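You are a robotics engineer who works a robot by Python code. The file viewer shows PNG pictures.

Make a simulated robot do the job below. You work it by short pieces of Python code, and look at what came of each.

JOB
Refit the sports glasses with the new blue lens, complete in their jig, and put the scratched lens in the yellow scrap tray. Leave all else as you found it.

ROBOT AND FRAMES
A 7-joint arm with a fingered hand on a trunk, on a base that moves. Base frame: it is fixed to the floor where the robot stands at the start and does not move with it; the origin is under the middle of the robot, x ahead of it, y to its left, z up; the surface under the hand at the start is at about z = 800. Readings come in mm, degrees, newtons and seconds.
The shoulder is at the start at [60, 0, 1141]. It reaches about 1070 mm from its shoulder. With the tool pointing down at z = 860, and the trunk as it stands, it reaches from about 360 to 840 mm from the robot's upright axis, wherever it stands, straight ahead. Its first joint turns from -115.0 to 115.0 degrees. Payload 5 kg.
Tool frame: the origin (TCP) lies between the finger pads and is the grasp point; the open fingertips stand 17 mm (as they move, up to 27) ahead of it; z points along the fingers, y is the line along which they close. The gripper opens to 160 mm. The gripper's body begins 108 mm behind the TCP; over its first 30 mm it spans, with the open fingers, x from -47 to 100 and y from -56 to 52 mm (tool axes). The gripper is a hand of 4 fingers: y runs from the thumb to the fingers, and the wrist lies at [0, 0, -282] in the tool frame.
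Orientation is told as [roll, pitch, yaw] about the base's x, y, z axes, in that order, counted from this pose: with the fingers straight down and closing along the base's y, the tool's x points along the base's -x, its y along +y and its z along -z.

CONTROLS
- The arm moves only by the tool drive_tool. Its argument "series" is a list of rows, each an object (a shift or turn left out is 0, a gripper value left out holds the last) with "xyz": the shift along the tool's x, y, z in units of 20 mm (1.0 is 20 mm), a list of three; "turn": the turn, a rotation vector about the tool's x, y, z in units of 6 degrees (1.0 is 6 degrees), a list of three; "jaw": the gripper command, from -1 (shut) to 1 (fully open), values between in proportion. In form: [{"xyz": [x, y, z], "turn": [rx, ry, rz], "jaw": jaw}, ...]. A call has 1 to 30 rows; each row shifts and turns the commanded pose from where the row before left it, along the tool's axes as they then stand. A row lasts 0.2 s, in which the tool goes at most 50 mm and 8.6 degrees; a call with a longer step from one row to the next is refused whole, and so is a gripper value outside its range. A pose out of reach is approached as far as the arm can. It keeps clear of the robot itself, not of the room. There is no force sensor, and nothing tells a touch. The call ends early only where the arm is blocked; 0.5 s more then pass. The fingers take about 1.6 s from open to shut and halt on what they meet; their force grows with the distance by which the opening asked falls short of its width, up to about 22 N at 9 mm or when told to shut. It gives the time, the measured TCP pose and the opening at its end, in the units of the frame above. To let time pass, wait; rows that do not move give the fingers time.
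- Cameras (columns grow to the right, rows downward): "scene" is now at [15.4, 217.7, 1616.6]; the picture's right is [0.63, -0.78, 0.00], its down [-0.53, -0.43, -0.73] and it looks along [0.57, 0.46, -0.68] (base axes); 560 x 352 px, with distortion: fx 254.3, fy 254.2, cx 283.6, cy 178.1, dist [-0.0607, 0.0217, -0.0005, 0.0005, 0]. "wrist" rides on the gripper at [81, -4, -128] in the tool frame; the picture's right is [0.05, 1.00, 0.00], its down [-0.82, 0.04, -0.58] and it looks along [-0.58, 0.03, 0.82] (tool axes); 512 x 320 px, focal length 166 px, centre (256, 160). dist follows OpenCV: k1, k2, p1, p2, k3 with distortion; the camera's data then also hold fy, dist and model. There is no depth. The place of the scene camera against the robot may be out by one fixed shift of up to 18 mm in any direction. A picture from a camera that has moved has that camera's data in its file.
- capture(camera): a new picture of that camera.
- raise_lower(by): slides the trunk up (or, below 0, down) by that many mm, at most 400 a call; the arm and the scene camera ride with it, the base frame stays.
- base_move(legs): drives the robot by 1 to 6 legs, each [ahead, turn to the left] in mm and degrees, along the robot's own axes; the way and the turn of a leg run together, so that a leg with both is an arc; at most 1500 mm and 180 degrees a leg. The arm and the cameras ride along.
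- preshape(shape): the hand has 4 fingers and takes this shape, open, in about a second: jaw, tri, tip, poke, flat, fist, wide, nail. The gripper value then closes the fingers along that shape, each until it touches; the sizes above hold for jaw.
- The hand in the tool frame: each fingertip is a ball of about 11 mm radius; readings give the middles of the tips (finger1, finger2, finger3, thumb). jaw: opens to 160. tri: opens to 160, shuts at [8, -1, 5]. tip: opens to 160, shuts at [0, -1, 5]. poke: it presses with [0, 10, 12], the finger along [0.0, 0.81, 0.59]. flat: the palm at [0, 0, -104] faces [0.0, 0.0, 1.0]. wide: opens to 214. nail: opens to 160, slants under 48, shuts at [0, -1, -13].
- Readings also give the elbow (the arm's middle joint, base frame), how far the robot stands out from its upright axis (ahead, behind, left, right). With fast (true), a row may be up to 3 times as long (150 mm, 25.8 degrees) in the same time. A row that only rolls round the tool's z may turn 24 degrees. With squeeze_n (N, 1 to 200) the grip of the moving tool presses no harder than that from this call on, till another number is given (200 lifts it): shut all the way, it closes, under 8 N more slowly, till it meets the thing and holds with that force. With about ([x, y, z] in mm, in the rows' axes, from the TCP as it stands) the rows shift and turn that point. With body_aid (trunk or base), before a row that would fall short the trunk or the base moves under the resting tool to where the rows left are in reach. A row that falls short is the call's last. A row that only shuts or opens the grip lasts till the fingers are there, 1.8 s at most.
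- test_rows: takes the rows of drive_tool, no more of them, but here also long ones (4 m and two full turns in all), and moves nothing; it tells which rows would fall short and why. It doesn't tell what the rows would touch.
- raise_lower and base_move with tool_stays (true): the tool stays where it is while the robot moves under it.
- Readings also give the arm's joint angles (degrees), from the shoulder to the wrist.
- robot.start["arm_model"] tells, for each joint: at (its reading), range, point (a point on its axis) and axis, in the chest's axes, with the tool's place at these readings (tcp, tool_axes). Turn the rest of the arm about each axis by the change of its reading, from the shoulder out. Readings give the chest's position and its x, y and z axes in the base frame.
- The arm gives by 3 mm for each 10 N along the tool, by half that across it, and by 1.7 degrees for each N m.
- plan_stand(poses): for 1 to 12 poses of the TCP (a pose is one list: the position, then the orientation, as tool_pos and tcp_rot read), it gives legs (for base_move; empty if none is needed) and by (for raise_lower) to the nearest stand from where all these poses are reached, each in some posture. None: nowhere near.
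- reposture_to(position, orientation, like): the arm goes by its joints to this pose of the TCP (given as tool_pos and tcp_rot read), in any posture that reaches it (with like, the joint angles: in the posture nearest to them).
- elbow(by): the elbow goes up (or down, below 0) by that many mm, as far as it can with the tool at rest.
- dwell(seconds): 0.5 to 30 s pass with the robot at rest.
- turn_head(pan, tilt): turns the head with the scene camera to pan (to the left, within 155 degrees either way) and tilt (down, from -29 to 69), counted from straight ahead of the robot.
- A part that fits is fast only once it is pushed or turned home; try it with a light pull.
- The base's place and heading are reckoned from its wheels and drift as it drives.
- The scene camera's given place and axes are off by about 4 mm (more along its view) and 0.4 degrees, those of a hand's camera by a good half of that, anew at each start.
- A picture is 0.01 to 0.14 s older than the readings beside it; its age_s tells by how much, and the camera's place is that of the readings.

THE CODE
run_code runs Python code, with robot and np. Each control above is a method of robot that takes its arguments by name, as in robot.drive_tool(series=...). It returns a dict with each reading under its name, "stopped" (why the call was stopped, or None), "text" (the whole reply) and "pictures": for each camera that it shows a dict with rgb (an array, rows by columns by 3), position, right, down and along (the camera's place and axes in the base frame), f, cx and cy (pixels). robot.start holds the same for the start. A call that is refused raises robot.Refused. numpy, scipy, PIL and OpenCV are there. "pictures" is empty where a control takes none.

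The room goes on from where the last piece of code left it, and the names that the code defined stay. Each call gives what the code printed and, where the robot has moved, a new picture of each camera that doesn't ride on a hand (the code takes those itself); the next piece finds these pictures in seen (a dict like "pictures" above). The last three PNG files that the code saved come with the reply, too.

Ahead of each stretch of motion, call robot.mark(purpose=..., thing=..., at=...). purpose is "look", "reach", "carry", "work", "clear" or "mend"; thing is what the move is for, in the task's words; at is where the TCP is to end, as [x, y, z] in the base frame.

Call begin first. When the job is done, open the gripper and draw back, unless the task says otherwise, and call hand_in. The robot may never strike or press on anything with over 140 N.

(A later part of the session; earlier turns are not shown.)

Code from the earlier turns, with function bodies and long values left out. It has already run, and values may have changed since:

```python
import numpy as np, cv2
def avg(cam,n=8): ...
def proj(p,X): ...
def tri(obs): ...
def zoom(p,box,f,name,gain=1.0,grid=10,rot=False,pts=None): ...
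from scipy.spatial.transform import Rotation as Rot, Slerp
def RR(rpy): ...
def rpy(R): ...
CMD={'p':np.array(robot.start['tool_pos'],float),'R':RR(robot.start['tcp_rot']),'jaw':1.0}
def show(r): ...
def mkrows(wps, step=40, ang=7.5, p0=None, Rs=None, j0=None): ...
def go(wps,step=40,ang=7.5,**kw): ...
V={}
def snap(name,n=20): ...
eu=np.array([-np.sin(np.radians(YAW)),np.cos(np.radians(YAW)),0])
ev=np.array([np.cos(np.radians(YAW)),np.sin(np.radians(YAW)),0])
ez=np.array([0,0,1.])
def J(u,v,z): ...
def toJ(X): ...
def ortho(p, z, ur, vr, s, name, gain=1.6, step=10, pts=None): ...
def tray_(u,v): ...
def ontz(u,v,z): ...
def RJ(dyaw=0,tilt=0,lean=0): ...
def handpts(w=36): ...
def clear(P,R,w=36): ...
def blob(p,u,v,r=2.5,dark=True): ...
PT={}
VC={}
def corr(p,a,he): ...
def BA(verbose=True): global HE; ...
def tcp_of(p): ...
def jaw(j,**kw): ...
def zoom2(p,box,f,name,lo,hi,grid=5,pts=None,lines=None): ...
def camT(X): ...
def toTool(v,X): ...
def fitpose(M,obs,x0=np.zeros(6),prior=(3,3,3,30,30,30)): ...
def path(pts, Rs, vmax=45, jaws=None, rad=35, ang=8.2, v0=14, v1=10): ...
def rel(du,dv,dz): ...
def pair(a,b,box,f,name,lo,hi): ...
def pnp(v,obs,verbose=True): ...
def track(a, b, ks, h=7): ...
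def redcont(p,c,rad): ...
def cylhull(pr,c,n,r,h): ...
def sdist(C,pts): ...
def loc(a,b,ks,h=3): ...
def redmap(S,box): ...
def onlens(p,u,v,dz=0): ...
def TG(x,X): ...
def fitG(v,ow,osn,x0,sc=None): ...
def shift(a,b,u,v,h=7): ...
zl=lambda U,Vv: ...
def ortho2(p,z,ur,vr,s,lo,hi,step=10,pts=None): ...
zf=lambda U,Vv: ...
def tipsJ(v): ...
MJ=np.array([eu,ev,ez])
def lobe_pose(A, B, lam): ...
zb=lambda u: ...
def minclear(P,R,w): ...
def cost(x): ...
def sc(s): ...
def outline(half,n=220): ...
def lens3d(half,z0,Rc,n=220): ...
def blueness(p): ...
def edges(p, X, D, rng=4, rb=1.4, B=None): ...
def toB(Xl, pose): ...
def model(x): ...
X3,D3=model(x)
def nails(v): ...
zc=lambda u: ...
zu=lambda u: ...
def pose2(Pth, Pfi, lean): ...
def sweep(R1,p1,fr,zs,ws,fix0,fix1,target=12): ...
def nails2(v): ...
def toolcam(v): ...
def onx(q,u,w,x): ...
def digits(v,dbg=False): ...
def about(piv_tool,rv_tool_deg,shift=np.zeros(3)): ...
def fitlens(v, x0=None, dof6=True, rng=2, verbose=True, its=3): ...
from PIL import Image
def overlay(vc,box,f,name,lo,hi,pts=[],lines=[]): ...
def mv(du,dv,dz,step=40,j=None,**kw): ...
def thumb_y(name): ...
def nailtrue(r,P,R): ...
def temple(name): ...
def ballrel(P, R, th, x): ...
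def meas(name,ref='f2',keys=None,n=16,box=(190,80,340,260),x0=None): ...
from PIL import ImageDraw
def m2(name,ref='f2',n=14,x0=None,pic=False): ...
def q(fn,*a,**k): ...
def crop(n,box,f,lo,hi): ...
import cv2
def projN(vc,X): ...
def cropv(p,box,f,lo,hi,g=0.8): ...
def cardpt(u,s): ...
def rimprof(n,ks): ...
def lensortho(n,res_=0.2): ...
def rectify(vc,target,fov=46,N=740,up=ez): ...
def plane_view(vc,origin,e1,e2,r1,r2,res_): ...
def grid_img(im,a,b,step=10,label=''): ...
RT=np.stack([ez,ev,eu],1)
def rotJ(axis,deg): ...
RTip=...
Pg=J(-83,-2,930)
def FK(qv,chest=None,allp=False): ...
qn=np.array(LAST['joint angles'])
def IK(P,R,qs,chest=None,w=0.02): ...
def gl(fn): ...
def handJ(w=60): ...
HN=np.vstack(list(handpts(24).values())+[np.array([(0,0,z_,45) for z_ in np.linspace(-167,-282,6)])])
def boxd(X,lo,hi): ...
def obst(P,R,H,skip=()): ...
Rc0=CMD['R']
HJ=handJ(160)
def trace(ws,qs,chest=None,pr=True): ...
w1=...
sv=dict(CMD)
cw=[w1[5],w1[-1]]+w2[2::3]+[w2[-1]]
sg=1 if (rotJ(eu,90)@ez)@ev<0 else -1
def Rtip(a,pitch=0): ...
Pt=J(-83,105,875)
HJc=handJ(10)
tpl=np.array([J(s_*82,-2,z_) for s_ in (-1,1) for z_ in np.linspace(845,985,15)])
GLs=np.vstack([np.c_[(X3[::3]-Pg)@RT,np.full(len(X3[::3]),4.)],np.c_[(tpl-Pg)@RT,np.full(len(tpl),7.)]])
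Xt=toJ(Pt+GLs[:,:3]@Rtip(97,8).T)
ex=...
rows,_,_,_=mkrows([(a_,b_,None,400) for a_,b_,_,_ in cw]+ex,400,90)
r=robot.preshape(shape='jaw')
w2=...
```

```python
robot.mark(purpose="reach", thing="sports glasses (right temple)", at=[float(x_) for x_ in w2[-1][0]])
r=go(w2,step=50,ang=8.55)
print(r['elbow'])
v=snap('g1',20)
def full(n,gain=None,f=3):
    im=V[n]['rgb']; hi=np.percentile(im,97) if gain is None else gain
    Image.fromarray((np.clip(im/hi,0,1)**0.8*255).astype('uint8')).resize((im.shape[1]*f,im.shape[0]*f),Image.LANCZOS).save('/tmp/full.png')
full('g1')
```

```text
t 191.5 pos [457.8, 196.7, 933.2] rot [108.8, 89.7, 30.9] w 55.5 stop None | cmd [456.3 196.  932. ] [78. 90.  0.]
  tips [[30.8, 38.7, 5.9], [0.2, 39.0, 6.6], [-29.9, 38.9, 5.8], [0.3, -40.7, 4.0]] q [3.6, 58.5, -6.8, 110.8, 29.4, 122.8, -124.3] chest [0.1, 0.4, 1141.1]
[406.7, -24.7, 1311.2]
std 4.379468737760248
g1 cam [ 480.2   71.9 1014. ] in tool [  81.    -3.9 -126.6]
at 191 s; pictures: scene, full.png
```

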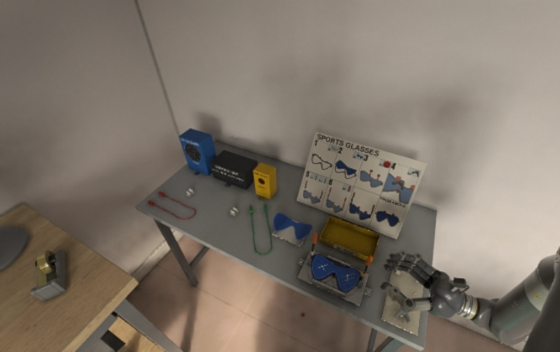

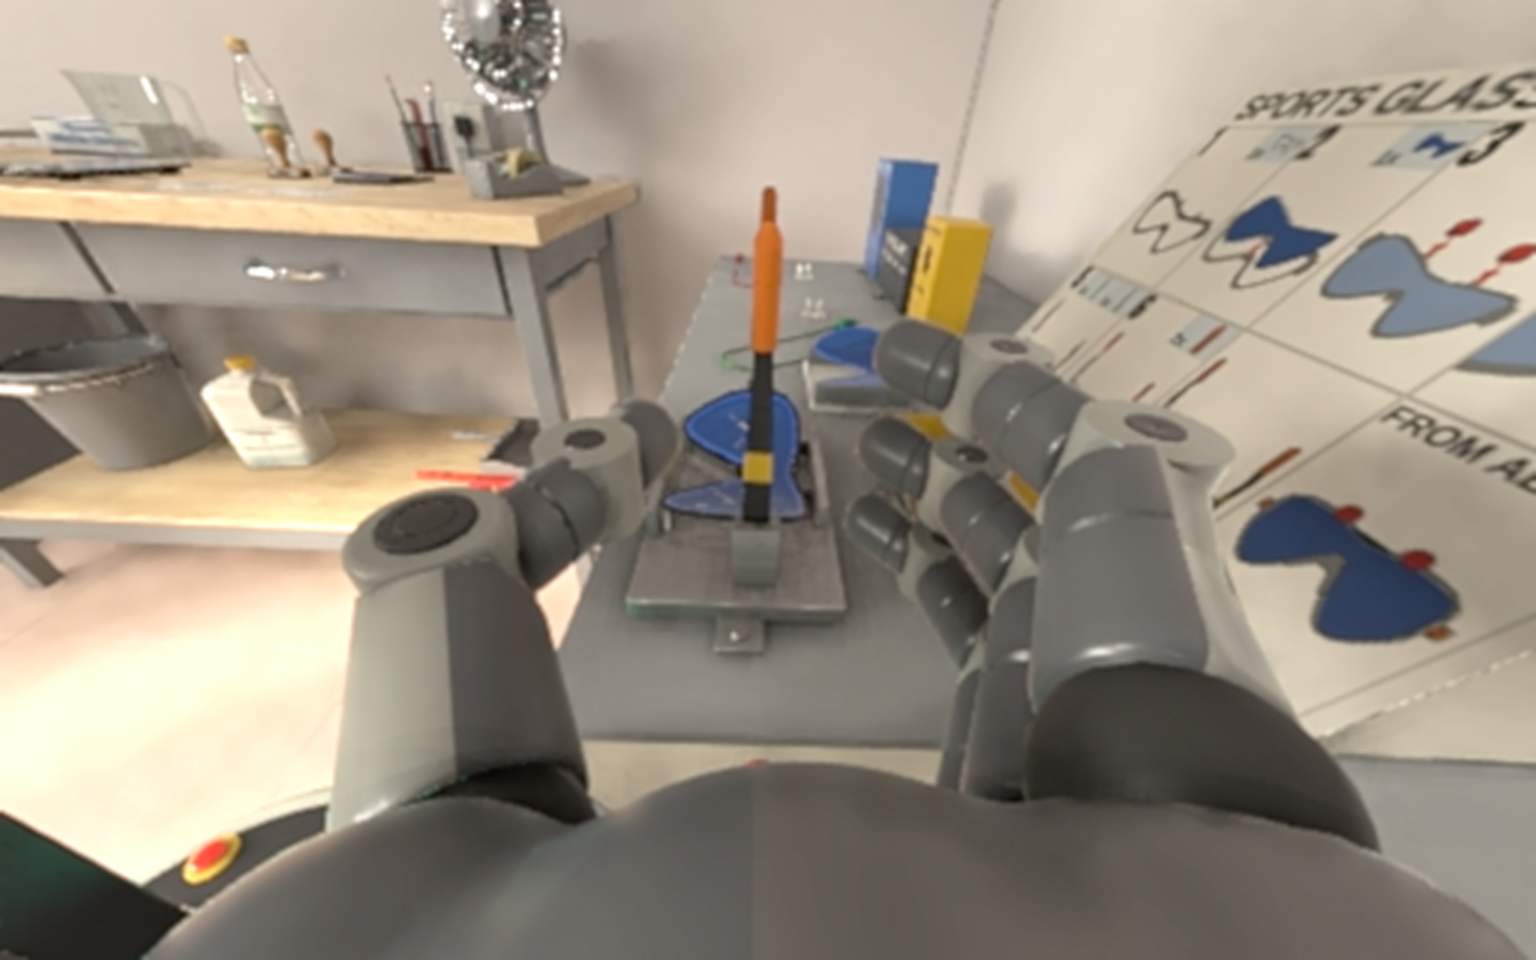

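```python
V['sg1']=avg('scene',40)
v=q(snap,'g1',40)
VC['g1']=corr(V['g1'],np.zeros(6),HE)
def overlay(vc,box,f,name,lo,hi,pts=[],lines=[],grid=0):
    x0,y0,x1,y1=box
    im=np.clip((vc['rgb'][y0:y1,x0:x1].astype(float)-lo)/(hi-lo),0,1)**0.75*255
    I=Image.fromarray(im.astype('uint8')).resize(((x1-x0)*f,(y1-y0)*f),Image.BICUBIC)
    d=ImageDraw.Draw(I)
    def px(X):
        q_=np.array(proj(vc,np.array(X))).ravel()
        return ((q_[0]-x0+0.5)*f,(q_[1]-y0+0.5)*f)
    for L_ in lines:
        for X_ in L_:
            x,y=px(X_); d.ellipse([x-1,y-1,x+1,y+1],fill=(0,255,0))
    for X_ in pts:
        x,y=px(X_); d.line([x-6,y,x+6,y],fill=(255,0,0)); d.line([x,y-6,x,y+6],fill=(255,0,0))
    if grid:
        for gx in range(-(-x0//grid)*grid,x1,grid):
            d.text(((gx-x0+.5)*f+2,0),str(gx),fill=(255,255,0))
            for gy in range(-(-y0//grid)*grid,y1,grid): d.point(((gx-x0+.5)*f,(gy-y0+.5)*f),fill=(255,255,0))
        for gy in range(-(-y0//grid)*grid,y1,grid): d.text((0,(gy-y0+.5)*f),str(gy),fill=(255,255,0))
    I.save('/tmp/'+name+'.png'); return I
tl=[J(-85.5,v_,z_) for v_ in(-8.5,4.5) for z_ in np.arange(850,876,3)]+[J(-82,-2,z_) for z_ in np.arange(880,987,5)]
overlay(VC['g1'],(200,55,300,225),8,'ov',0,150,[PT['jigFR'],PT['jigNR'],PT['hL'],PT['hR'],PT['boss'],J(-92,-14,848),J(-92,9.5,848),J(82,-2,985)],[X3[::2],tl],grid=10)
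print(toJ(tcp_of(VC['g1'])[0]))
```

```text
std 0.7740593894363063
[-147.5531668    -0.91671965  932.63747523]
at 191 s; pictures: ov.png
```

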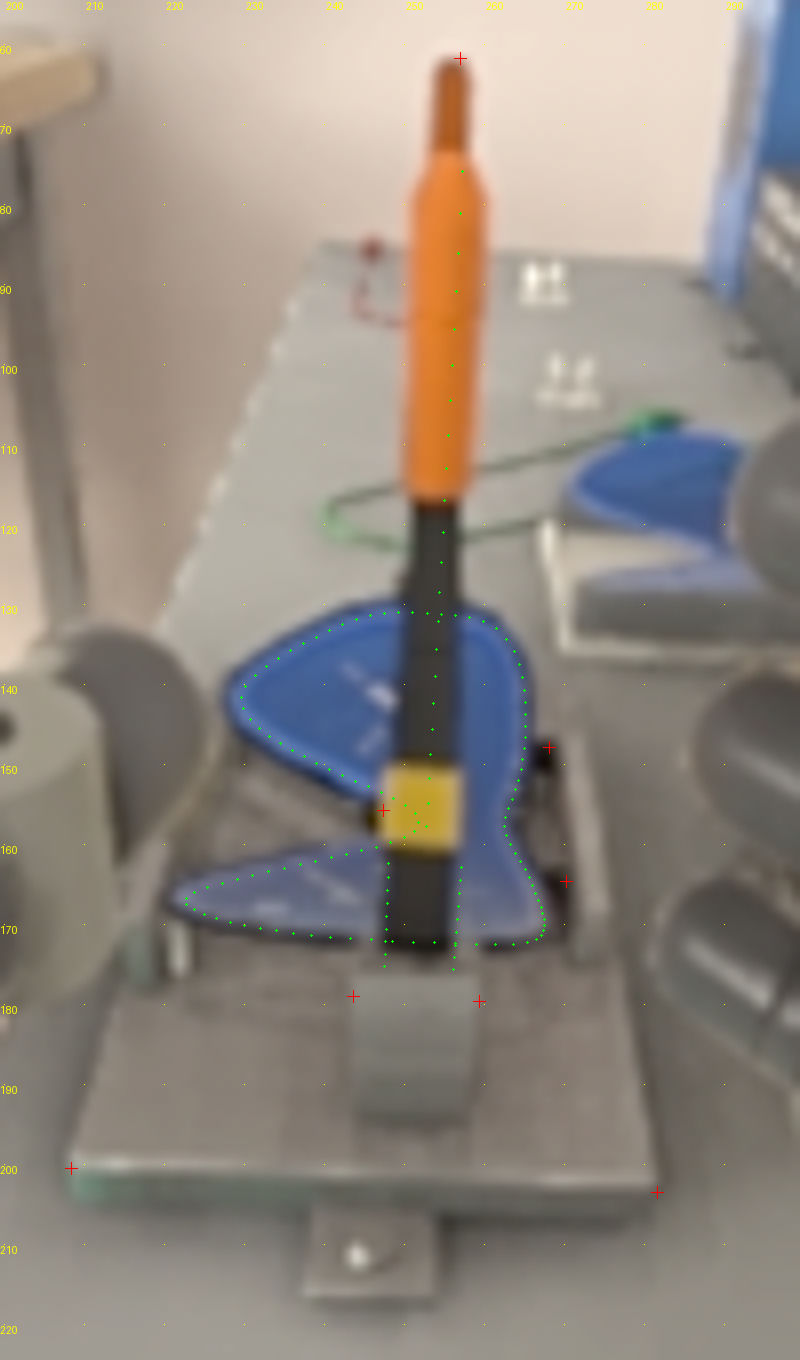

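```python
PT['topL']=J(82,-2,985)
P,R=pnp('g1',{'jigNR':(208.3,198.4),'jigFR':(281.3,201.1),'hL':(267.2,146.8),'hR':(269.1,162.7),'topL':(256.0,61.5)})
print(np.round(np.degrees(MJ@Rot.from_matrix(R@RT.T).as_rotvec()),2))
fitlens('g1')
off=toJ(P)-toJ(CMD['p']); print(off)
tg=J(-83-off[0]*0.3,-2-off[1],927-off[2])
robot.mark(purpose="reach", thing="sports glasses (right temple)", at=[float(x_) for x_ in tg])
r=go(path([tg],[(1,RT)],vmax=30,jaws=[(0.5,-0.45),(1,-0.68)],v0=14,v1=7),step=50)
v=snap('g2',20); full('g2')
```

```text
g1 tcp [-151.2    0.1  932. ] act-cmd [-1.2  2.1  0. ] rms 0.33
[-0.18  0.06  0.05]
g1 lens [-12.85  -0.48   6.42  -0.67  -1.87  -0.25] n 133 err 0.1
[-1.18244707  2.05980914  0.02580769]
t 192.7 pos [440.9, 262.6, 926.2] rot [86.0, 89.7, 8.3] w 31.7 stop None | cmd [440.3 261.4 927. ] [78. 90.  0.]
  tips [[30.4, 26.0, 5.5], [0.2, 26.2, 6.6], [-30.2, 25.7, 6.5], [0.7, -29.0, 4.2]] q [-3.9, 58.3, -6.1, 114.2, 38.9, 119.0, -124.0] chest [0.0, 0.2, 1141.4]
std 3.4382335706261813
g2 cam [ 463.8  135.4 1008.4] in tool [  82.2   -4.3 -129.2]
at 193 s; pictures: scene, full.png
```

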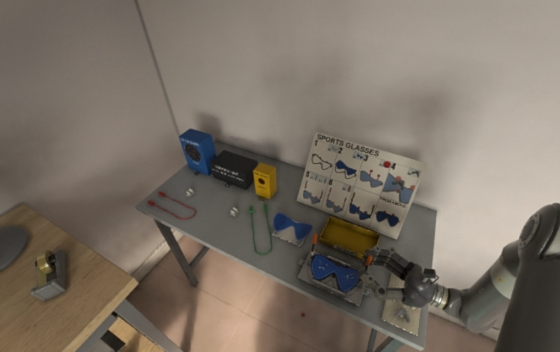

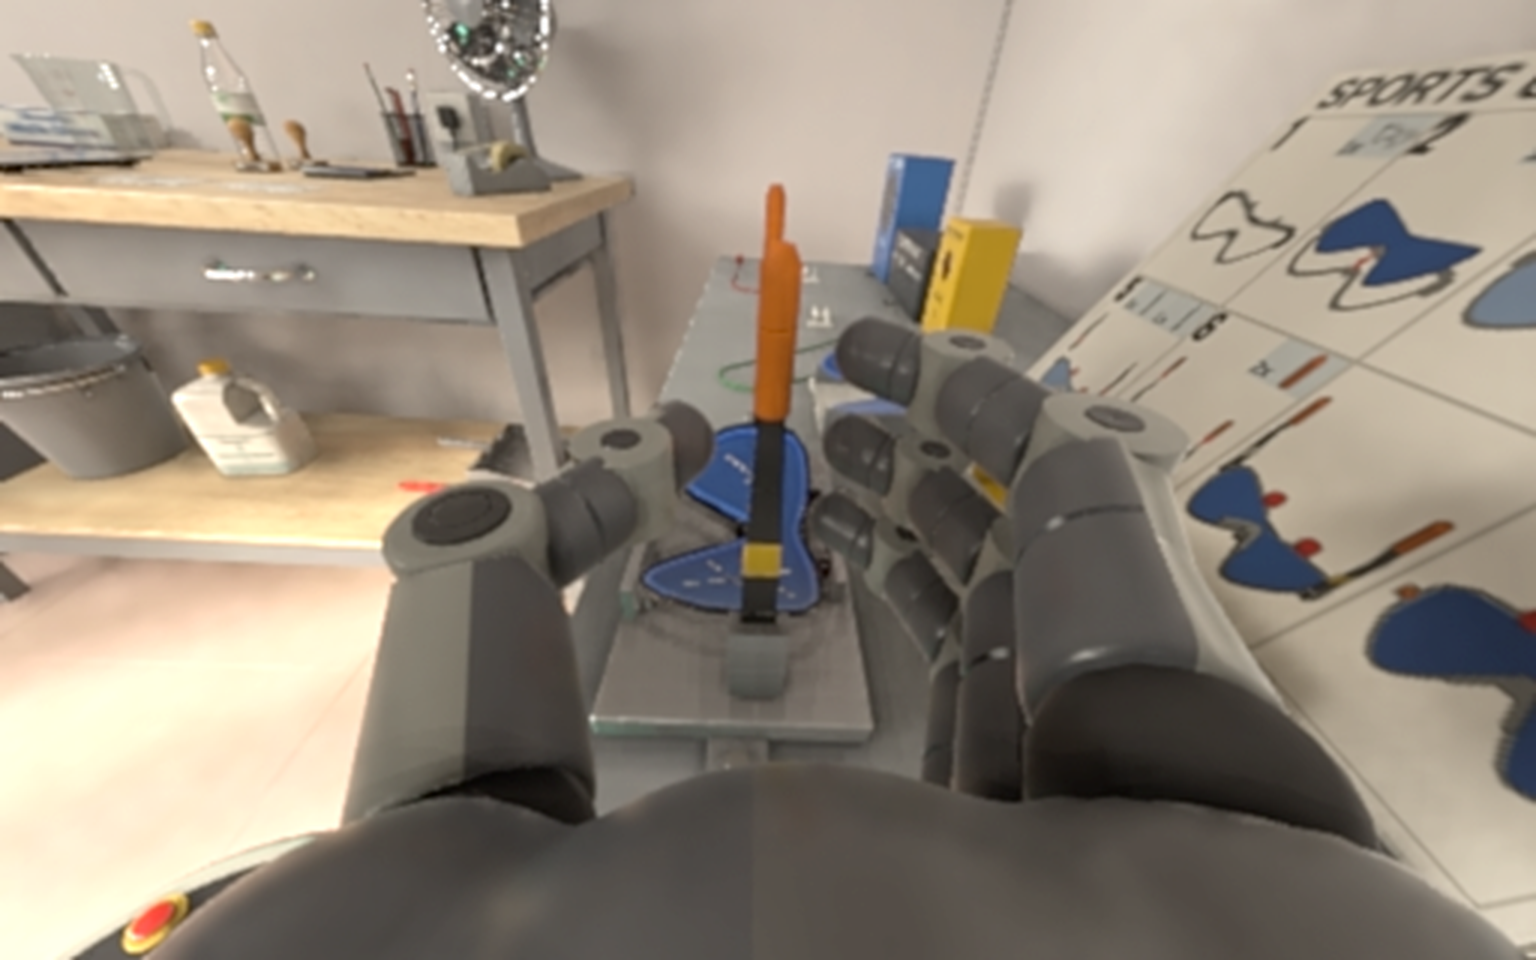

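```python
VC['g2']=corr(V['g2'],np.zeros(6),HE)
overlay(VC['g2'],(190,55,300,255),6,'ov',0,150,[PT['jigFR'],PT['jigNR'],PT['hL'],PT['hR'],PT['boss'],J(-92,-14,848),J(-92,9.5,848),J(82,-2,985)],[X3[::2],tl],grid=10)
def corner(n,p,w=4):
    g=V[n]['rgb'].astype('float32').mean(2); g=cv2.resize(g,None,fx=4,fy=4,interpolation=cv2.INTER_CUBIC)
    c=np.array([[[(p[0]+.5)*4-.5,(p[1]+.5)*4-.5]]],'float32')
    c=cv2.cornerSubPix(g,c,(4*w,4*w),(3,3),(cv2.TERM_CRITERIA_EPS+cv2.TERM_CRITERIA_MAX_ITER,40,0.01))
    return (c[0,0]+.5)/4-.5
print(toJ(tcp_of(VC['g2'])[0]), proj(VC['g2'],np.array([PT['jigNR'],PT['jigFR'],PT['topL']])))
```

```text
[-82.16122464  -3.58626464 926.84943722] [[197.40459636 239.62629651]
 [291.10890052 242.63421014]
 [258.94649845  61.19237656]]
at 193 s; pictures: ov.png
```

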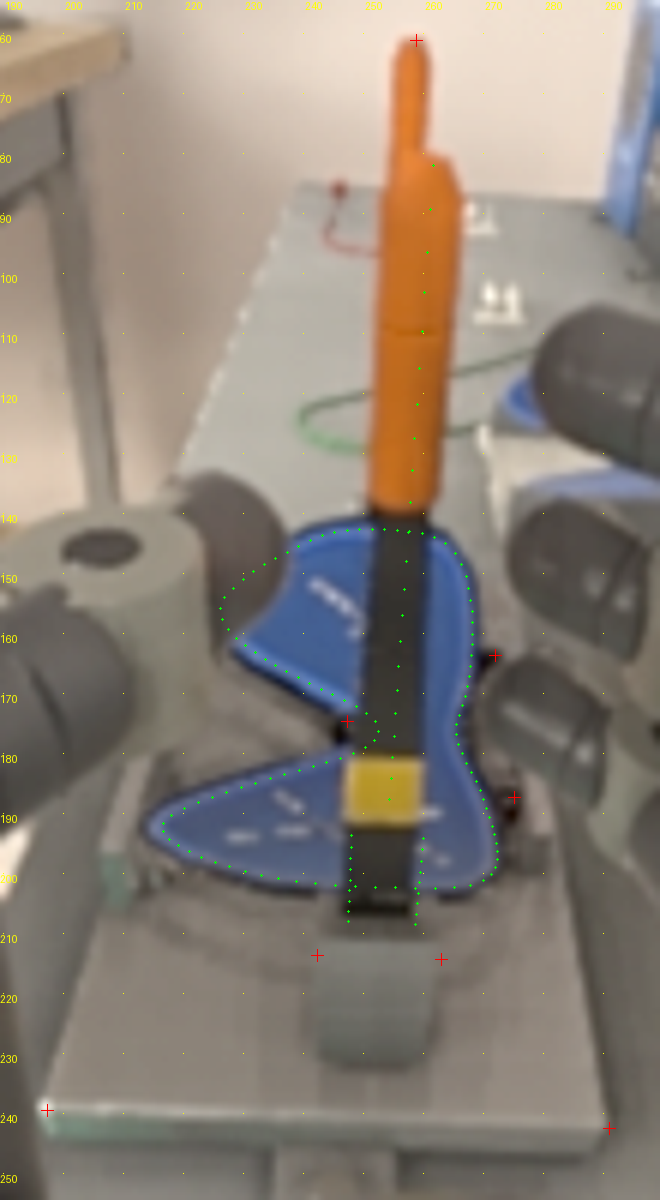

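```python
P,R=pnp('g2',{'jigNR':(196.8,238.3),'jigFR':(290.8,241.0),'hL':(271.3,163.3),'hR':(274.8,186.7),'topL':(258.3,60.8)})
du=-87.3-toJ(P)[0]; dv=-1.8-toJ(P)[1]; print(du,dv)
robot.mark(purpose="reach", thing="sports glasses (right temple)", at=[float(x_) for x_ in CMD['p']+du*eu])
r=go([(CMD['p']+(du-0.7)*eu+dv*ev,RT,-0.8,10)])
r=jaw(-1,squeeze_n=200)
v=snap('g3',30); full('g3')
VC['g3']=corr(V['g3'],np.zeros(6),HE)
overlay(VC['g3'],(190,55,300,255),6,'ov',0,150,[PT['jigFR'],PT['jigNR'],PT['hL'],PT['hR'],PT['boss'],J(-92,-14,848),J(-92,9.5,848),J(82,-2,985)],[X3[::2],tl],grid=10)
V['sg3']=avg('scene',30)
```

```text
g2 tcp [-83.5  -2.9 926.4] act-cmd [-0.8  1.1 -0.6] rms 0.21
-3.827220412483399 1.1107567237200218
t 193.4 pos [443.2, 257.2, 927.5] rot [71.4, 89.8, -6.4] w 18.8 stop None | cmd [442.3 257.2 927. ] [78. 90.  0.]
  tips [[29.9, 20.2, 6.2], [0.9, 19.0, 6.0], [-30.5, 19.2, 6.1], [-0.4, -22.1, 4.8]] q [-3.3, 58.4, -6.1, 114.0, 38.3, 119.2, -124.1] chest [0.0, 0.5, 1141.4]
t 194.7 pos [443.5, 257.4, 927.4] rot [77.0, 89.7, -0.9] w 7.7 stop None | cmd [442.3 257.2 927. ] [78. 90.  0.]
  tips [[29.5, 13.4, 4.0], [0.1, 12.0, 5.9], [-30.4, 14.3, 6.5], [-0.2, -14.7, 3.2]] q [-3.3, 58.4, -6.1, 114.0, 38.3, 119.2, -124.0] chest [0.0, 0.3, 1141.4]
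std 3.341390006508786
g3 cam [ 464.7  130.7 1007.5] in tool [  80.    -5.4 -128.4]
std 0.7696525036712467
at 195 s; pictures: scene, full.png, ov.png
```

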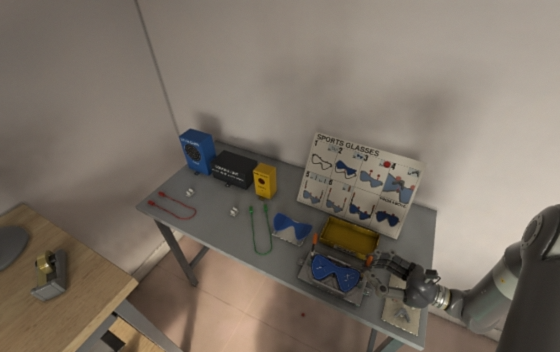

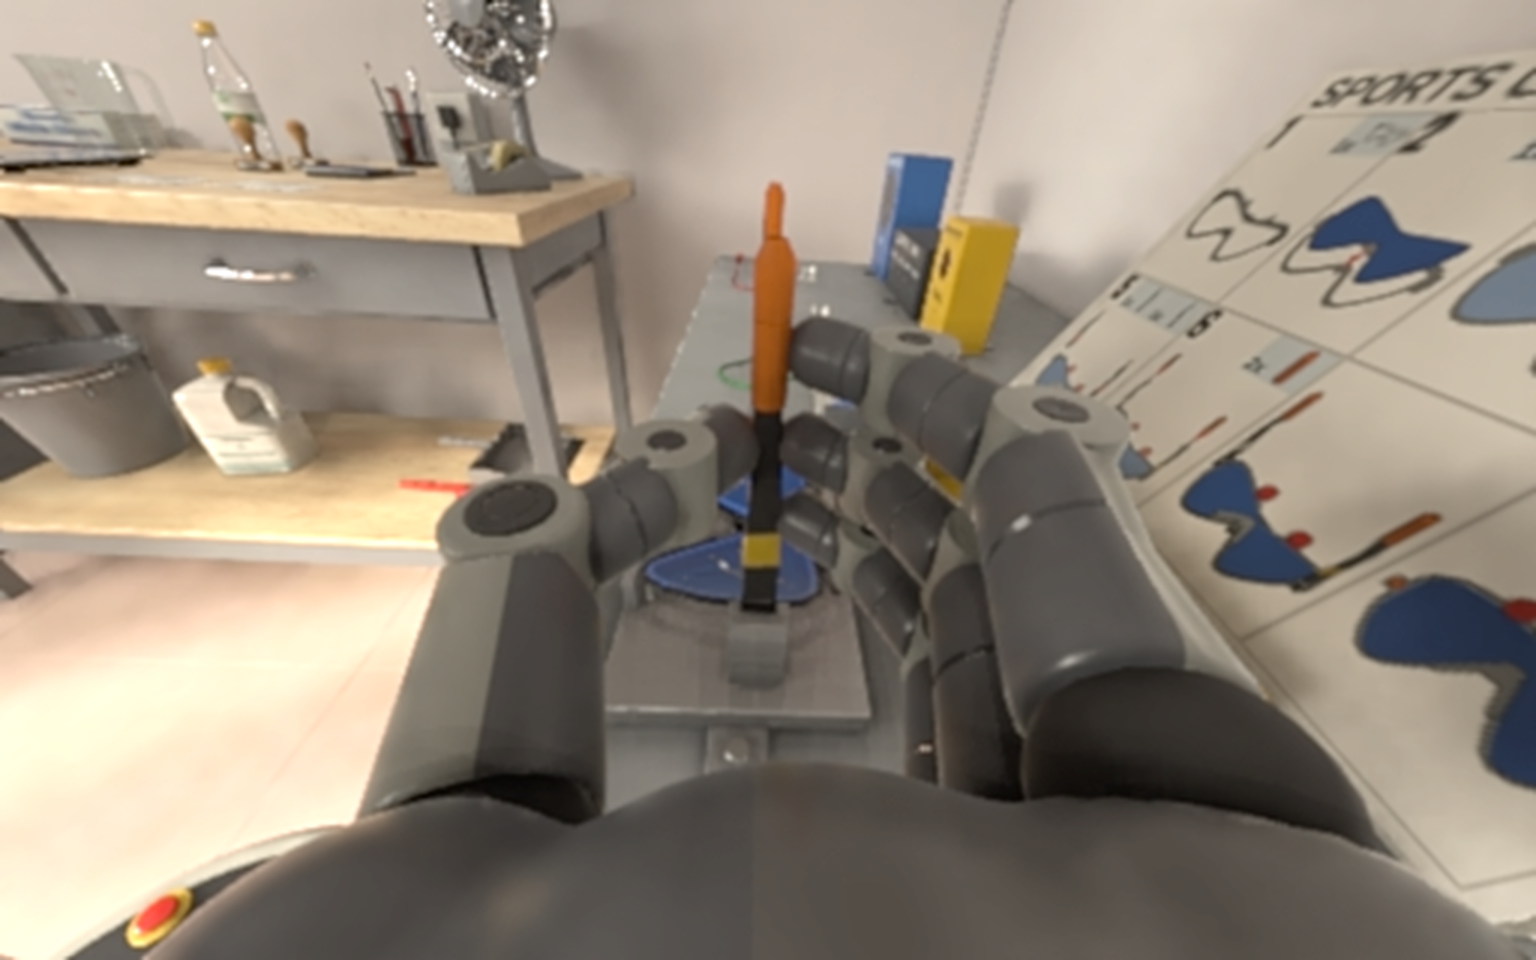

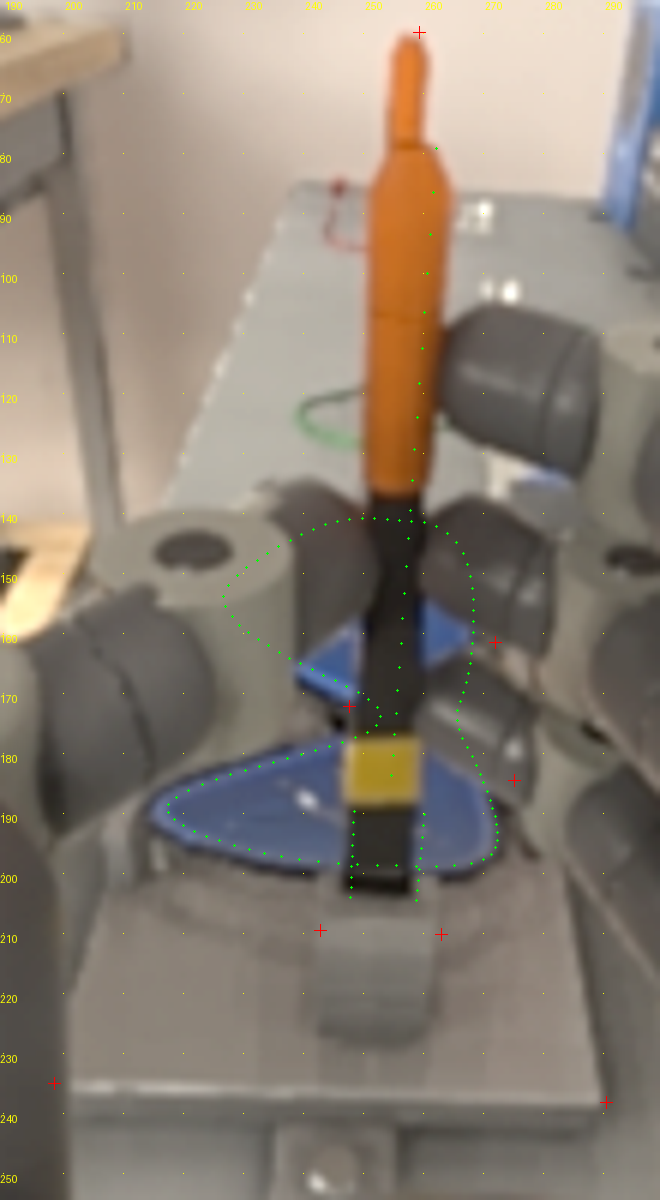

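```python
G0=CMD['p'].copy(); qG=np.array(r['joint angles'])
robot.mark(purpose="carry", thing="sports glasses", at=[float(x_) for x_ in G0+22*ez])
r=mv(0,0,7.5,step=2.5)
v=snap('g4',20)
def pairv(ns,box,f,lo=0,hi=150,name='cmp'):
    T=[]
    for n in ns:
        I=cropv(V[n],box,f,lo,hi); ImageDraw.Draw(I).text((4,4),n,fill=(255,255,0)); T.append(np.array(I))
    Image.fromarray(np.hstack(T)).save('/tmp/%s.png'%name)
pairv(['g3','g4'],(195,50,300,255),6)
V['sg4']=avg('scene',20)
pairv(['sg3','sg4'],(295,225,395,310),8,name='cmp2')
```

```text
t 195.5 pos [443.4, 257.1, 933.9] rot [64.0, 89.8, -13.8] w 7.5 stop None | cmd [442.3 257.2 934.5] [78. 90.  0.]
  tips [[29.5, 13.4, 4.0], [0.1, 12.0, 5.9], [-30.4, 14.3, 6.5], [-0.2, -14.7, 3.2]] q [-3.4, 57.4, -6.1, 114.6, 38.3, 119.2, -123.6] chest [-0.1, 0.3, 1141.4]
std 4.111507014733305
g4 cam [ 465.   132.3 1014. ] in tool [  79.9   -5.  -126.7]
std 0.759110265452701
at 196 s; pictures: scene, cmp.png, cmp2.png
```

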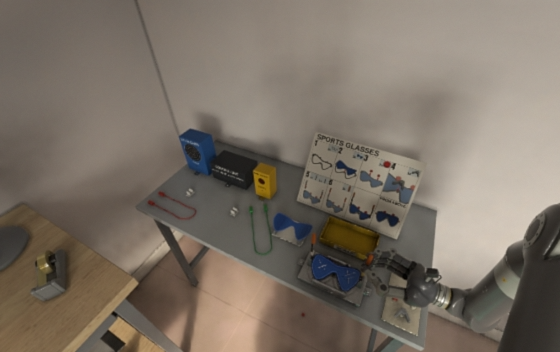

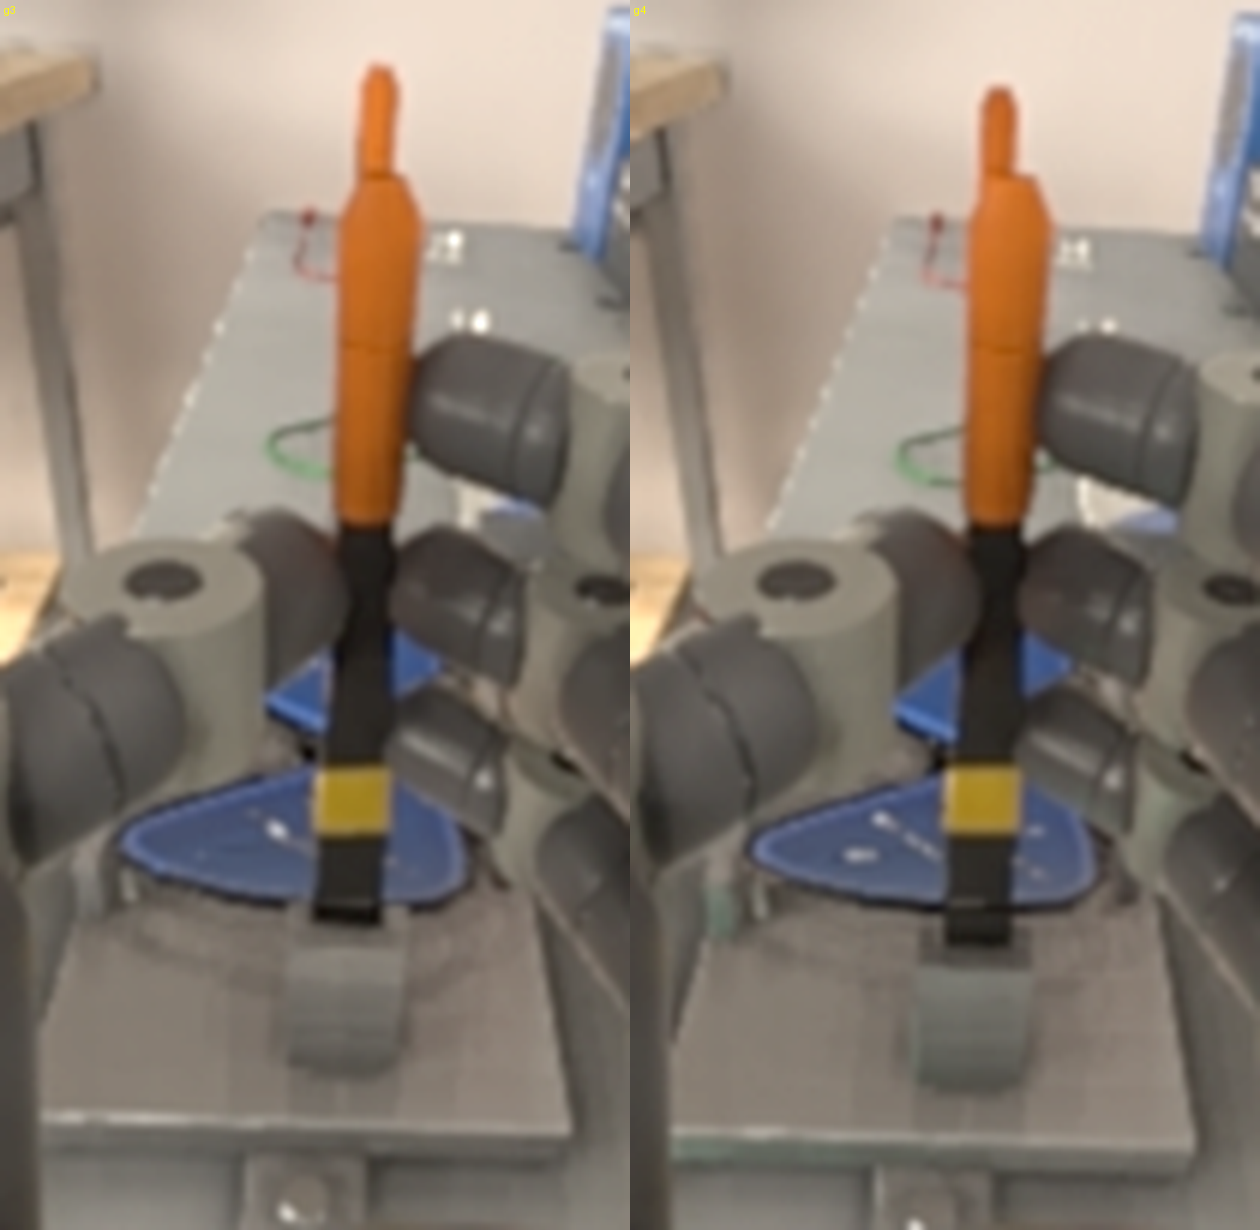

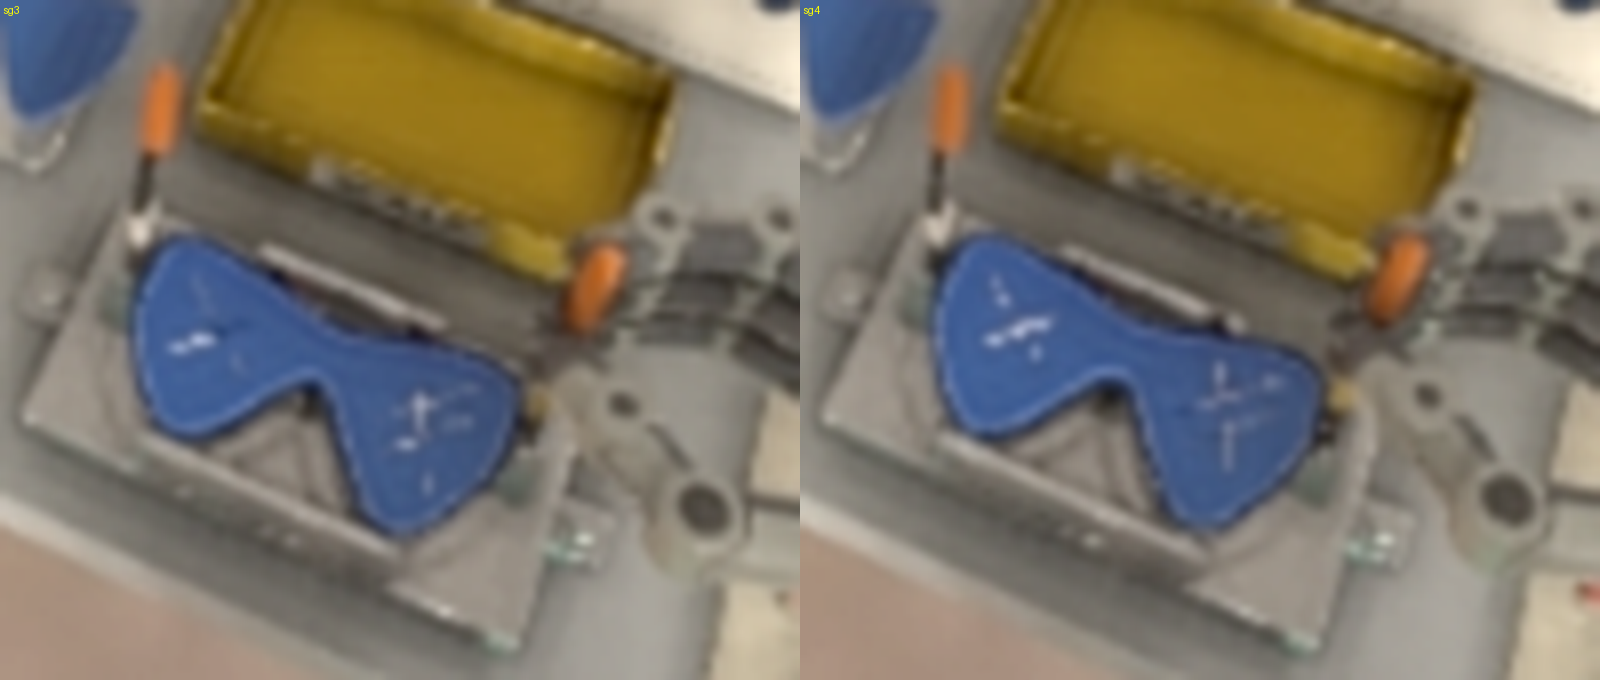

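```python
r=mv(0,0,7,step=2.5)
v=snap('g5',20)
pairv(['g3','g4','g5'],(195,50,300,255),5)
V['sg5']=avg('scene',20)
pairv(['sg3','sg5'],(295,225,395,310),8,name='cmp2')
```

```text
t 196.5 pos [442.8, 258.9, 942.1] rot [52.1, 89.7, -25.9] w 7.5 stop None | cmd [442.3 257.2 941.5] [78. 90.  0.]
  tips [[29.5, 13.4, 4.0], [0.1, 12.0, 5.9], [-30.4, 14.3, 6.5], [-0.2, -14.7, 3.2]] q [-3.5, 56.1, -6.2, 115.3, 38.4, 119.1, -123.1] chest [0.1, 0.4, 1141.4]
std 3.3149464650227713
g5 cam [ 466.1  133.1 1021.1] in tool [  78.6   -3.  -128.1]
std 0.7594262695449625
at 197 s; pictures: scene, cmp.png, cmp2.png
```

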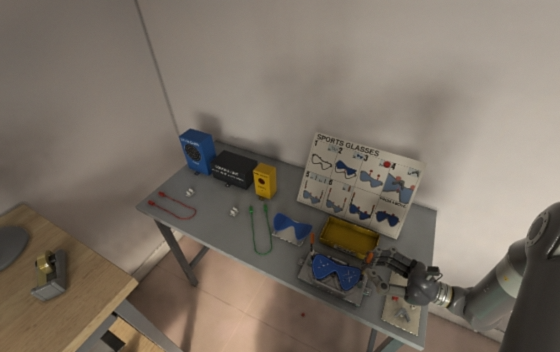

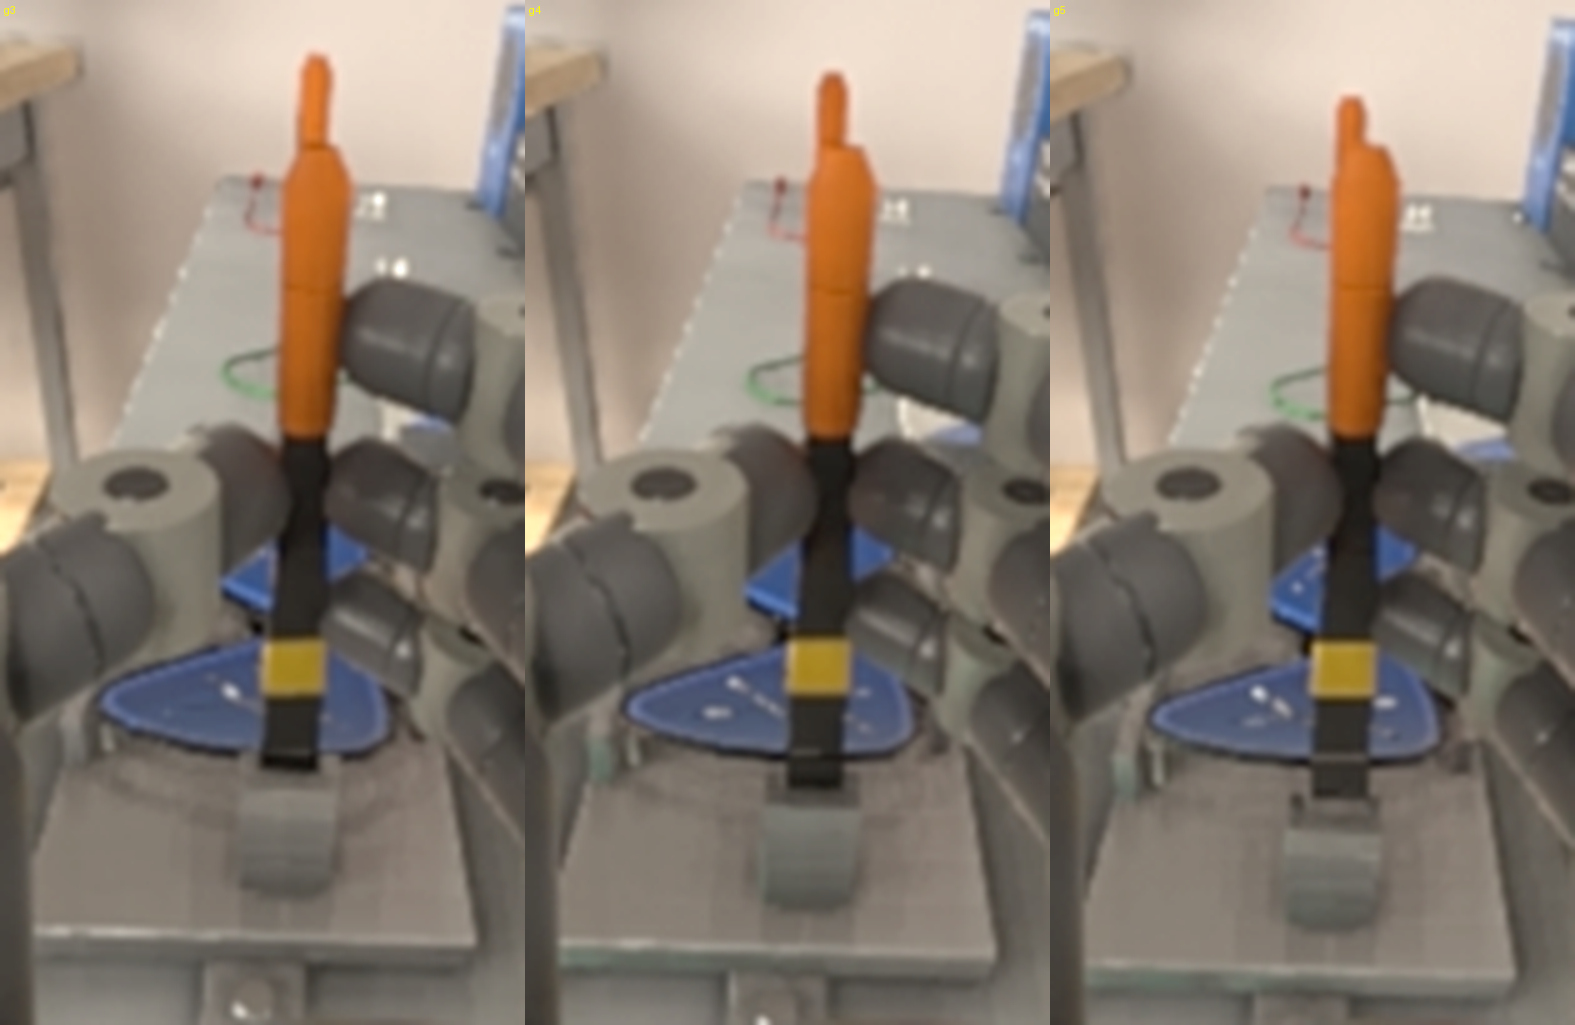

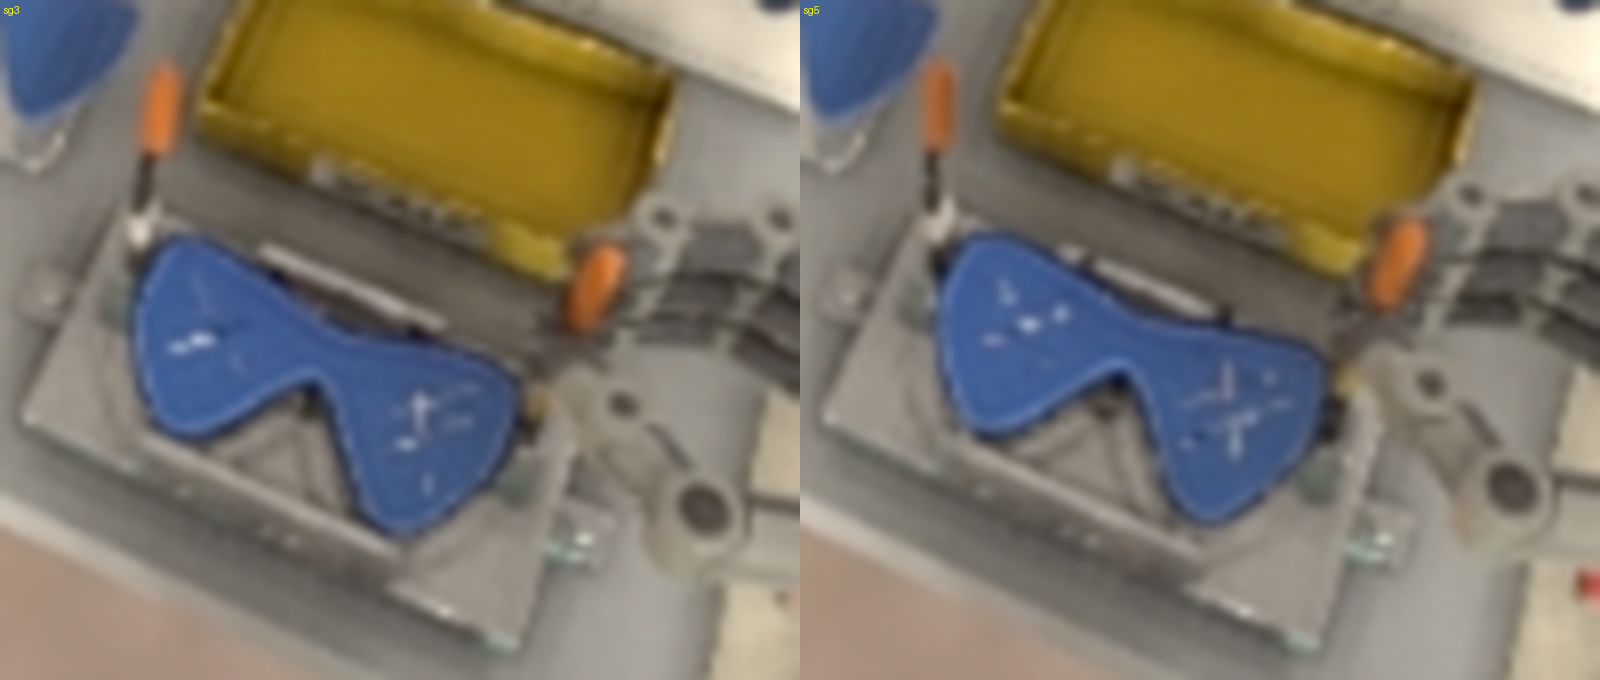

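```python
def topL(n):
    im=V[n]['rgb'].astype(float); o=(im[...,0]-im[...,2])/(im[...,0]+im[...,2]+1)
    sub=o[30:110,240:275]; prof=sub.max(1); i=np.argmax(prof>0.35)
    y=30+i-1+(0.35-prof[i-1])/(prof[i]-prof[i-1]); row=np.clip(sub[i+3]-0.2,0,None); x=240+(row*np.arange(35)).sum()/row.sum()
    return np.round([x,y],2)
r=mv(0,0,7,step=2.5)
v=snap('g6',20)
for n in ['g3','g4','g5','g6']: print(n,topL(n))
pairv(['g3','g5','g6'],(230,160,280,225),10,hi=110)
V['sg6']=avg('scene',20)
pairv(['sg3','sg6'],(295,225,395,310),8,name='cmp2')
```

```text
t 197.4 pos [444.0, 257.2, 949.8] rot [54.3, 89.8, -23.5] w 7.5 stop None | cmd [442.3 257.2 948.5] [78. 90.  0.]
  tips [[29.5, 13.4, 4.0], [0.1, 12.0, 5.9], [-30.4, 14.3, 6.5], [-0.2, -14.7, 3.2]] q [-4.2, 55.1, -7.1, 115.8, 38.0, 120.3, -123.3] chest [0.0, 0.2, 1140.8]
std 3.9393956953604667
g6 cam [ 466.4  132.4 1030.4] in tool [  80.4   -4.3 -126.9]
g3 [257.79  60.78]
g4 [256.09  64.41]
g5 [254.71  69.2 ]
g6 [254.18  69.17]
std 0.7593790059692208
at 197 s; pictures: scene, cmp.png, cmp2.png
```

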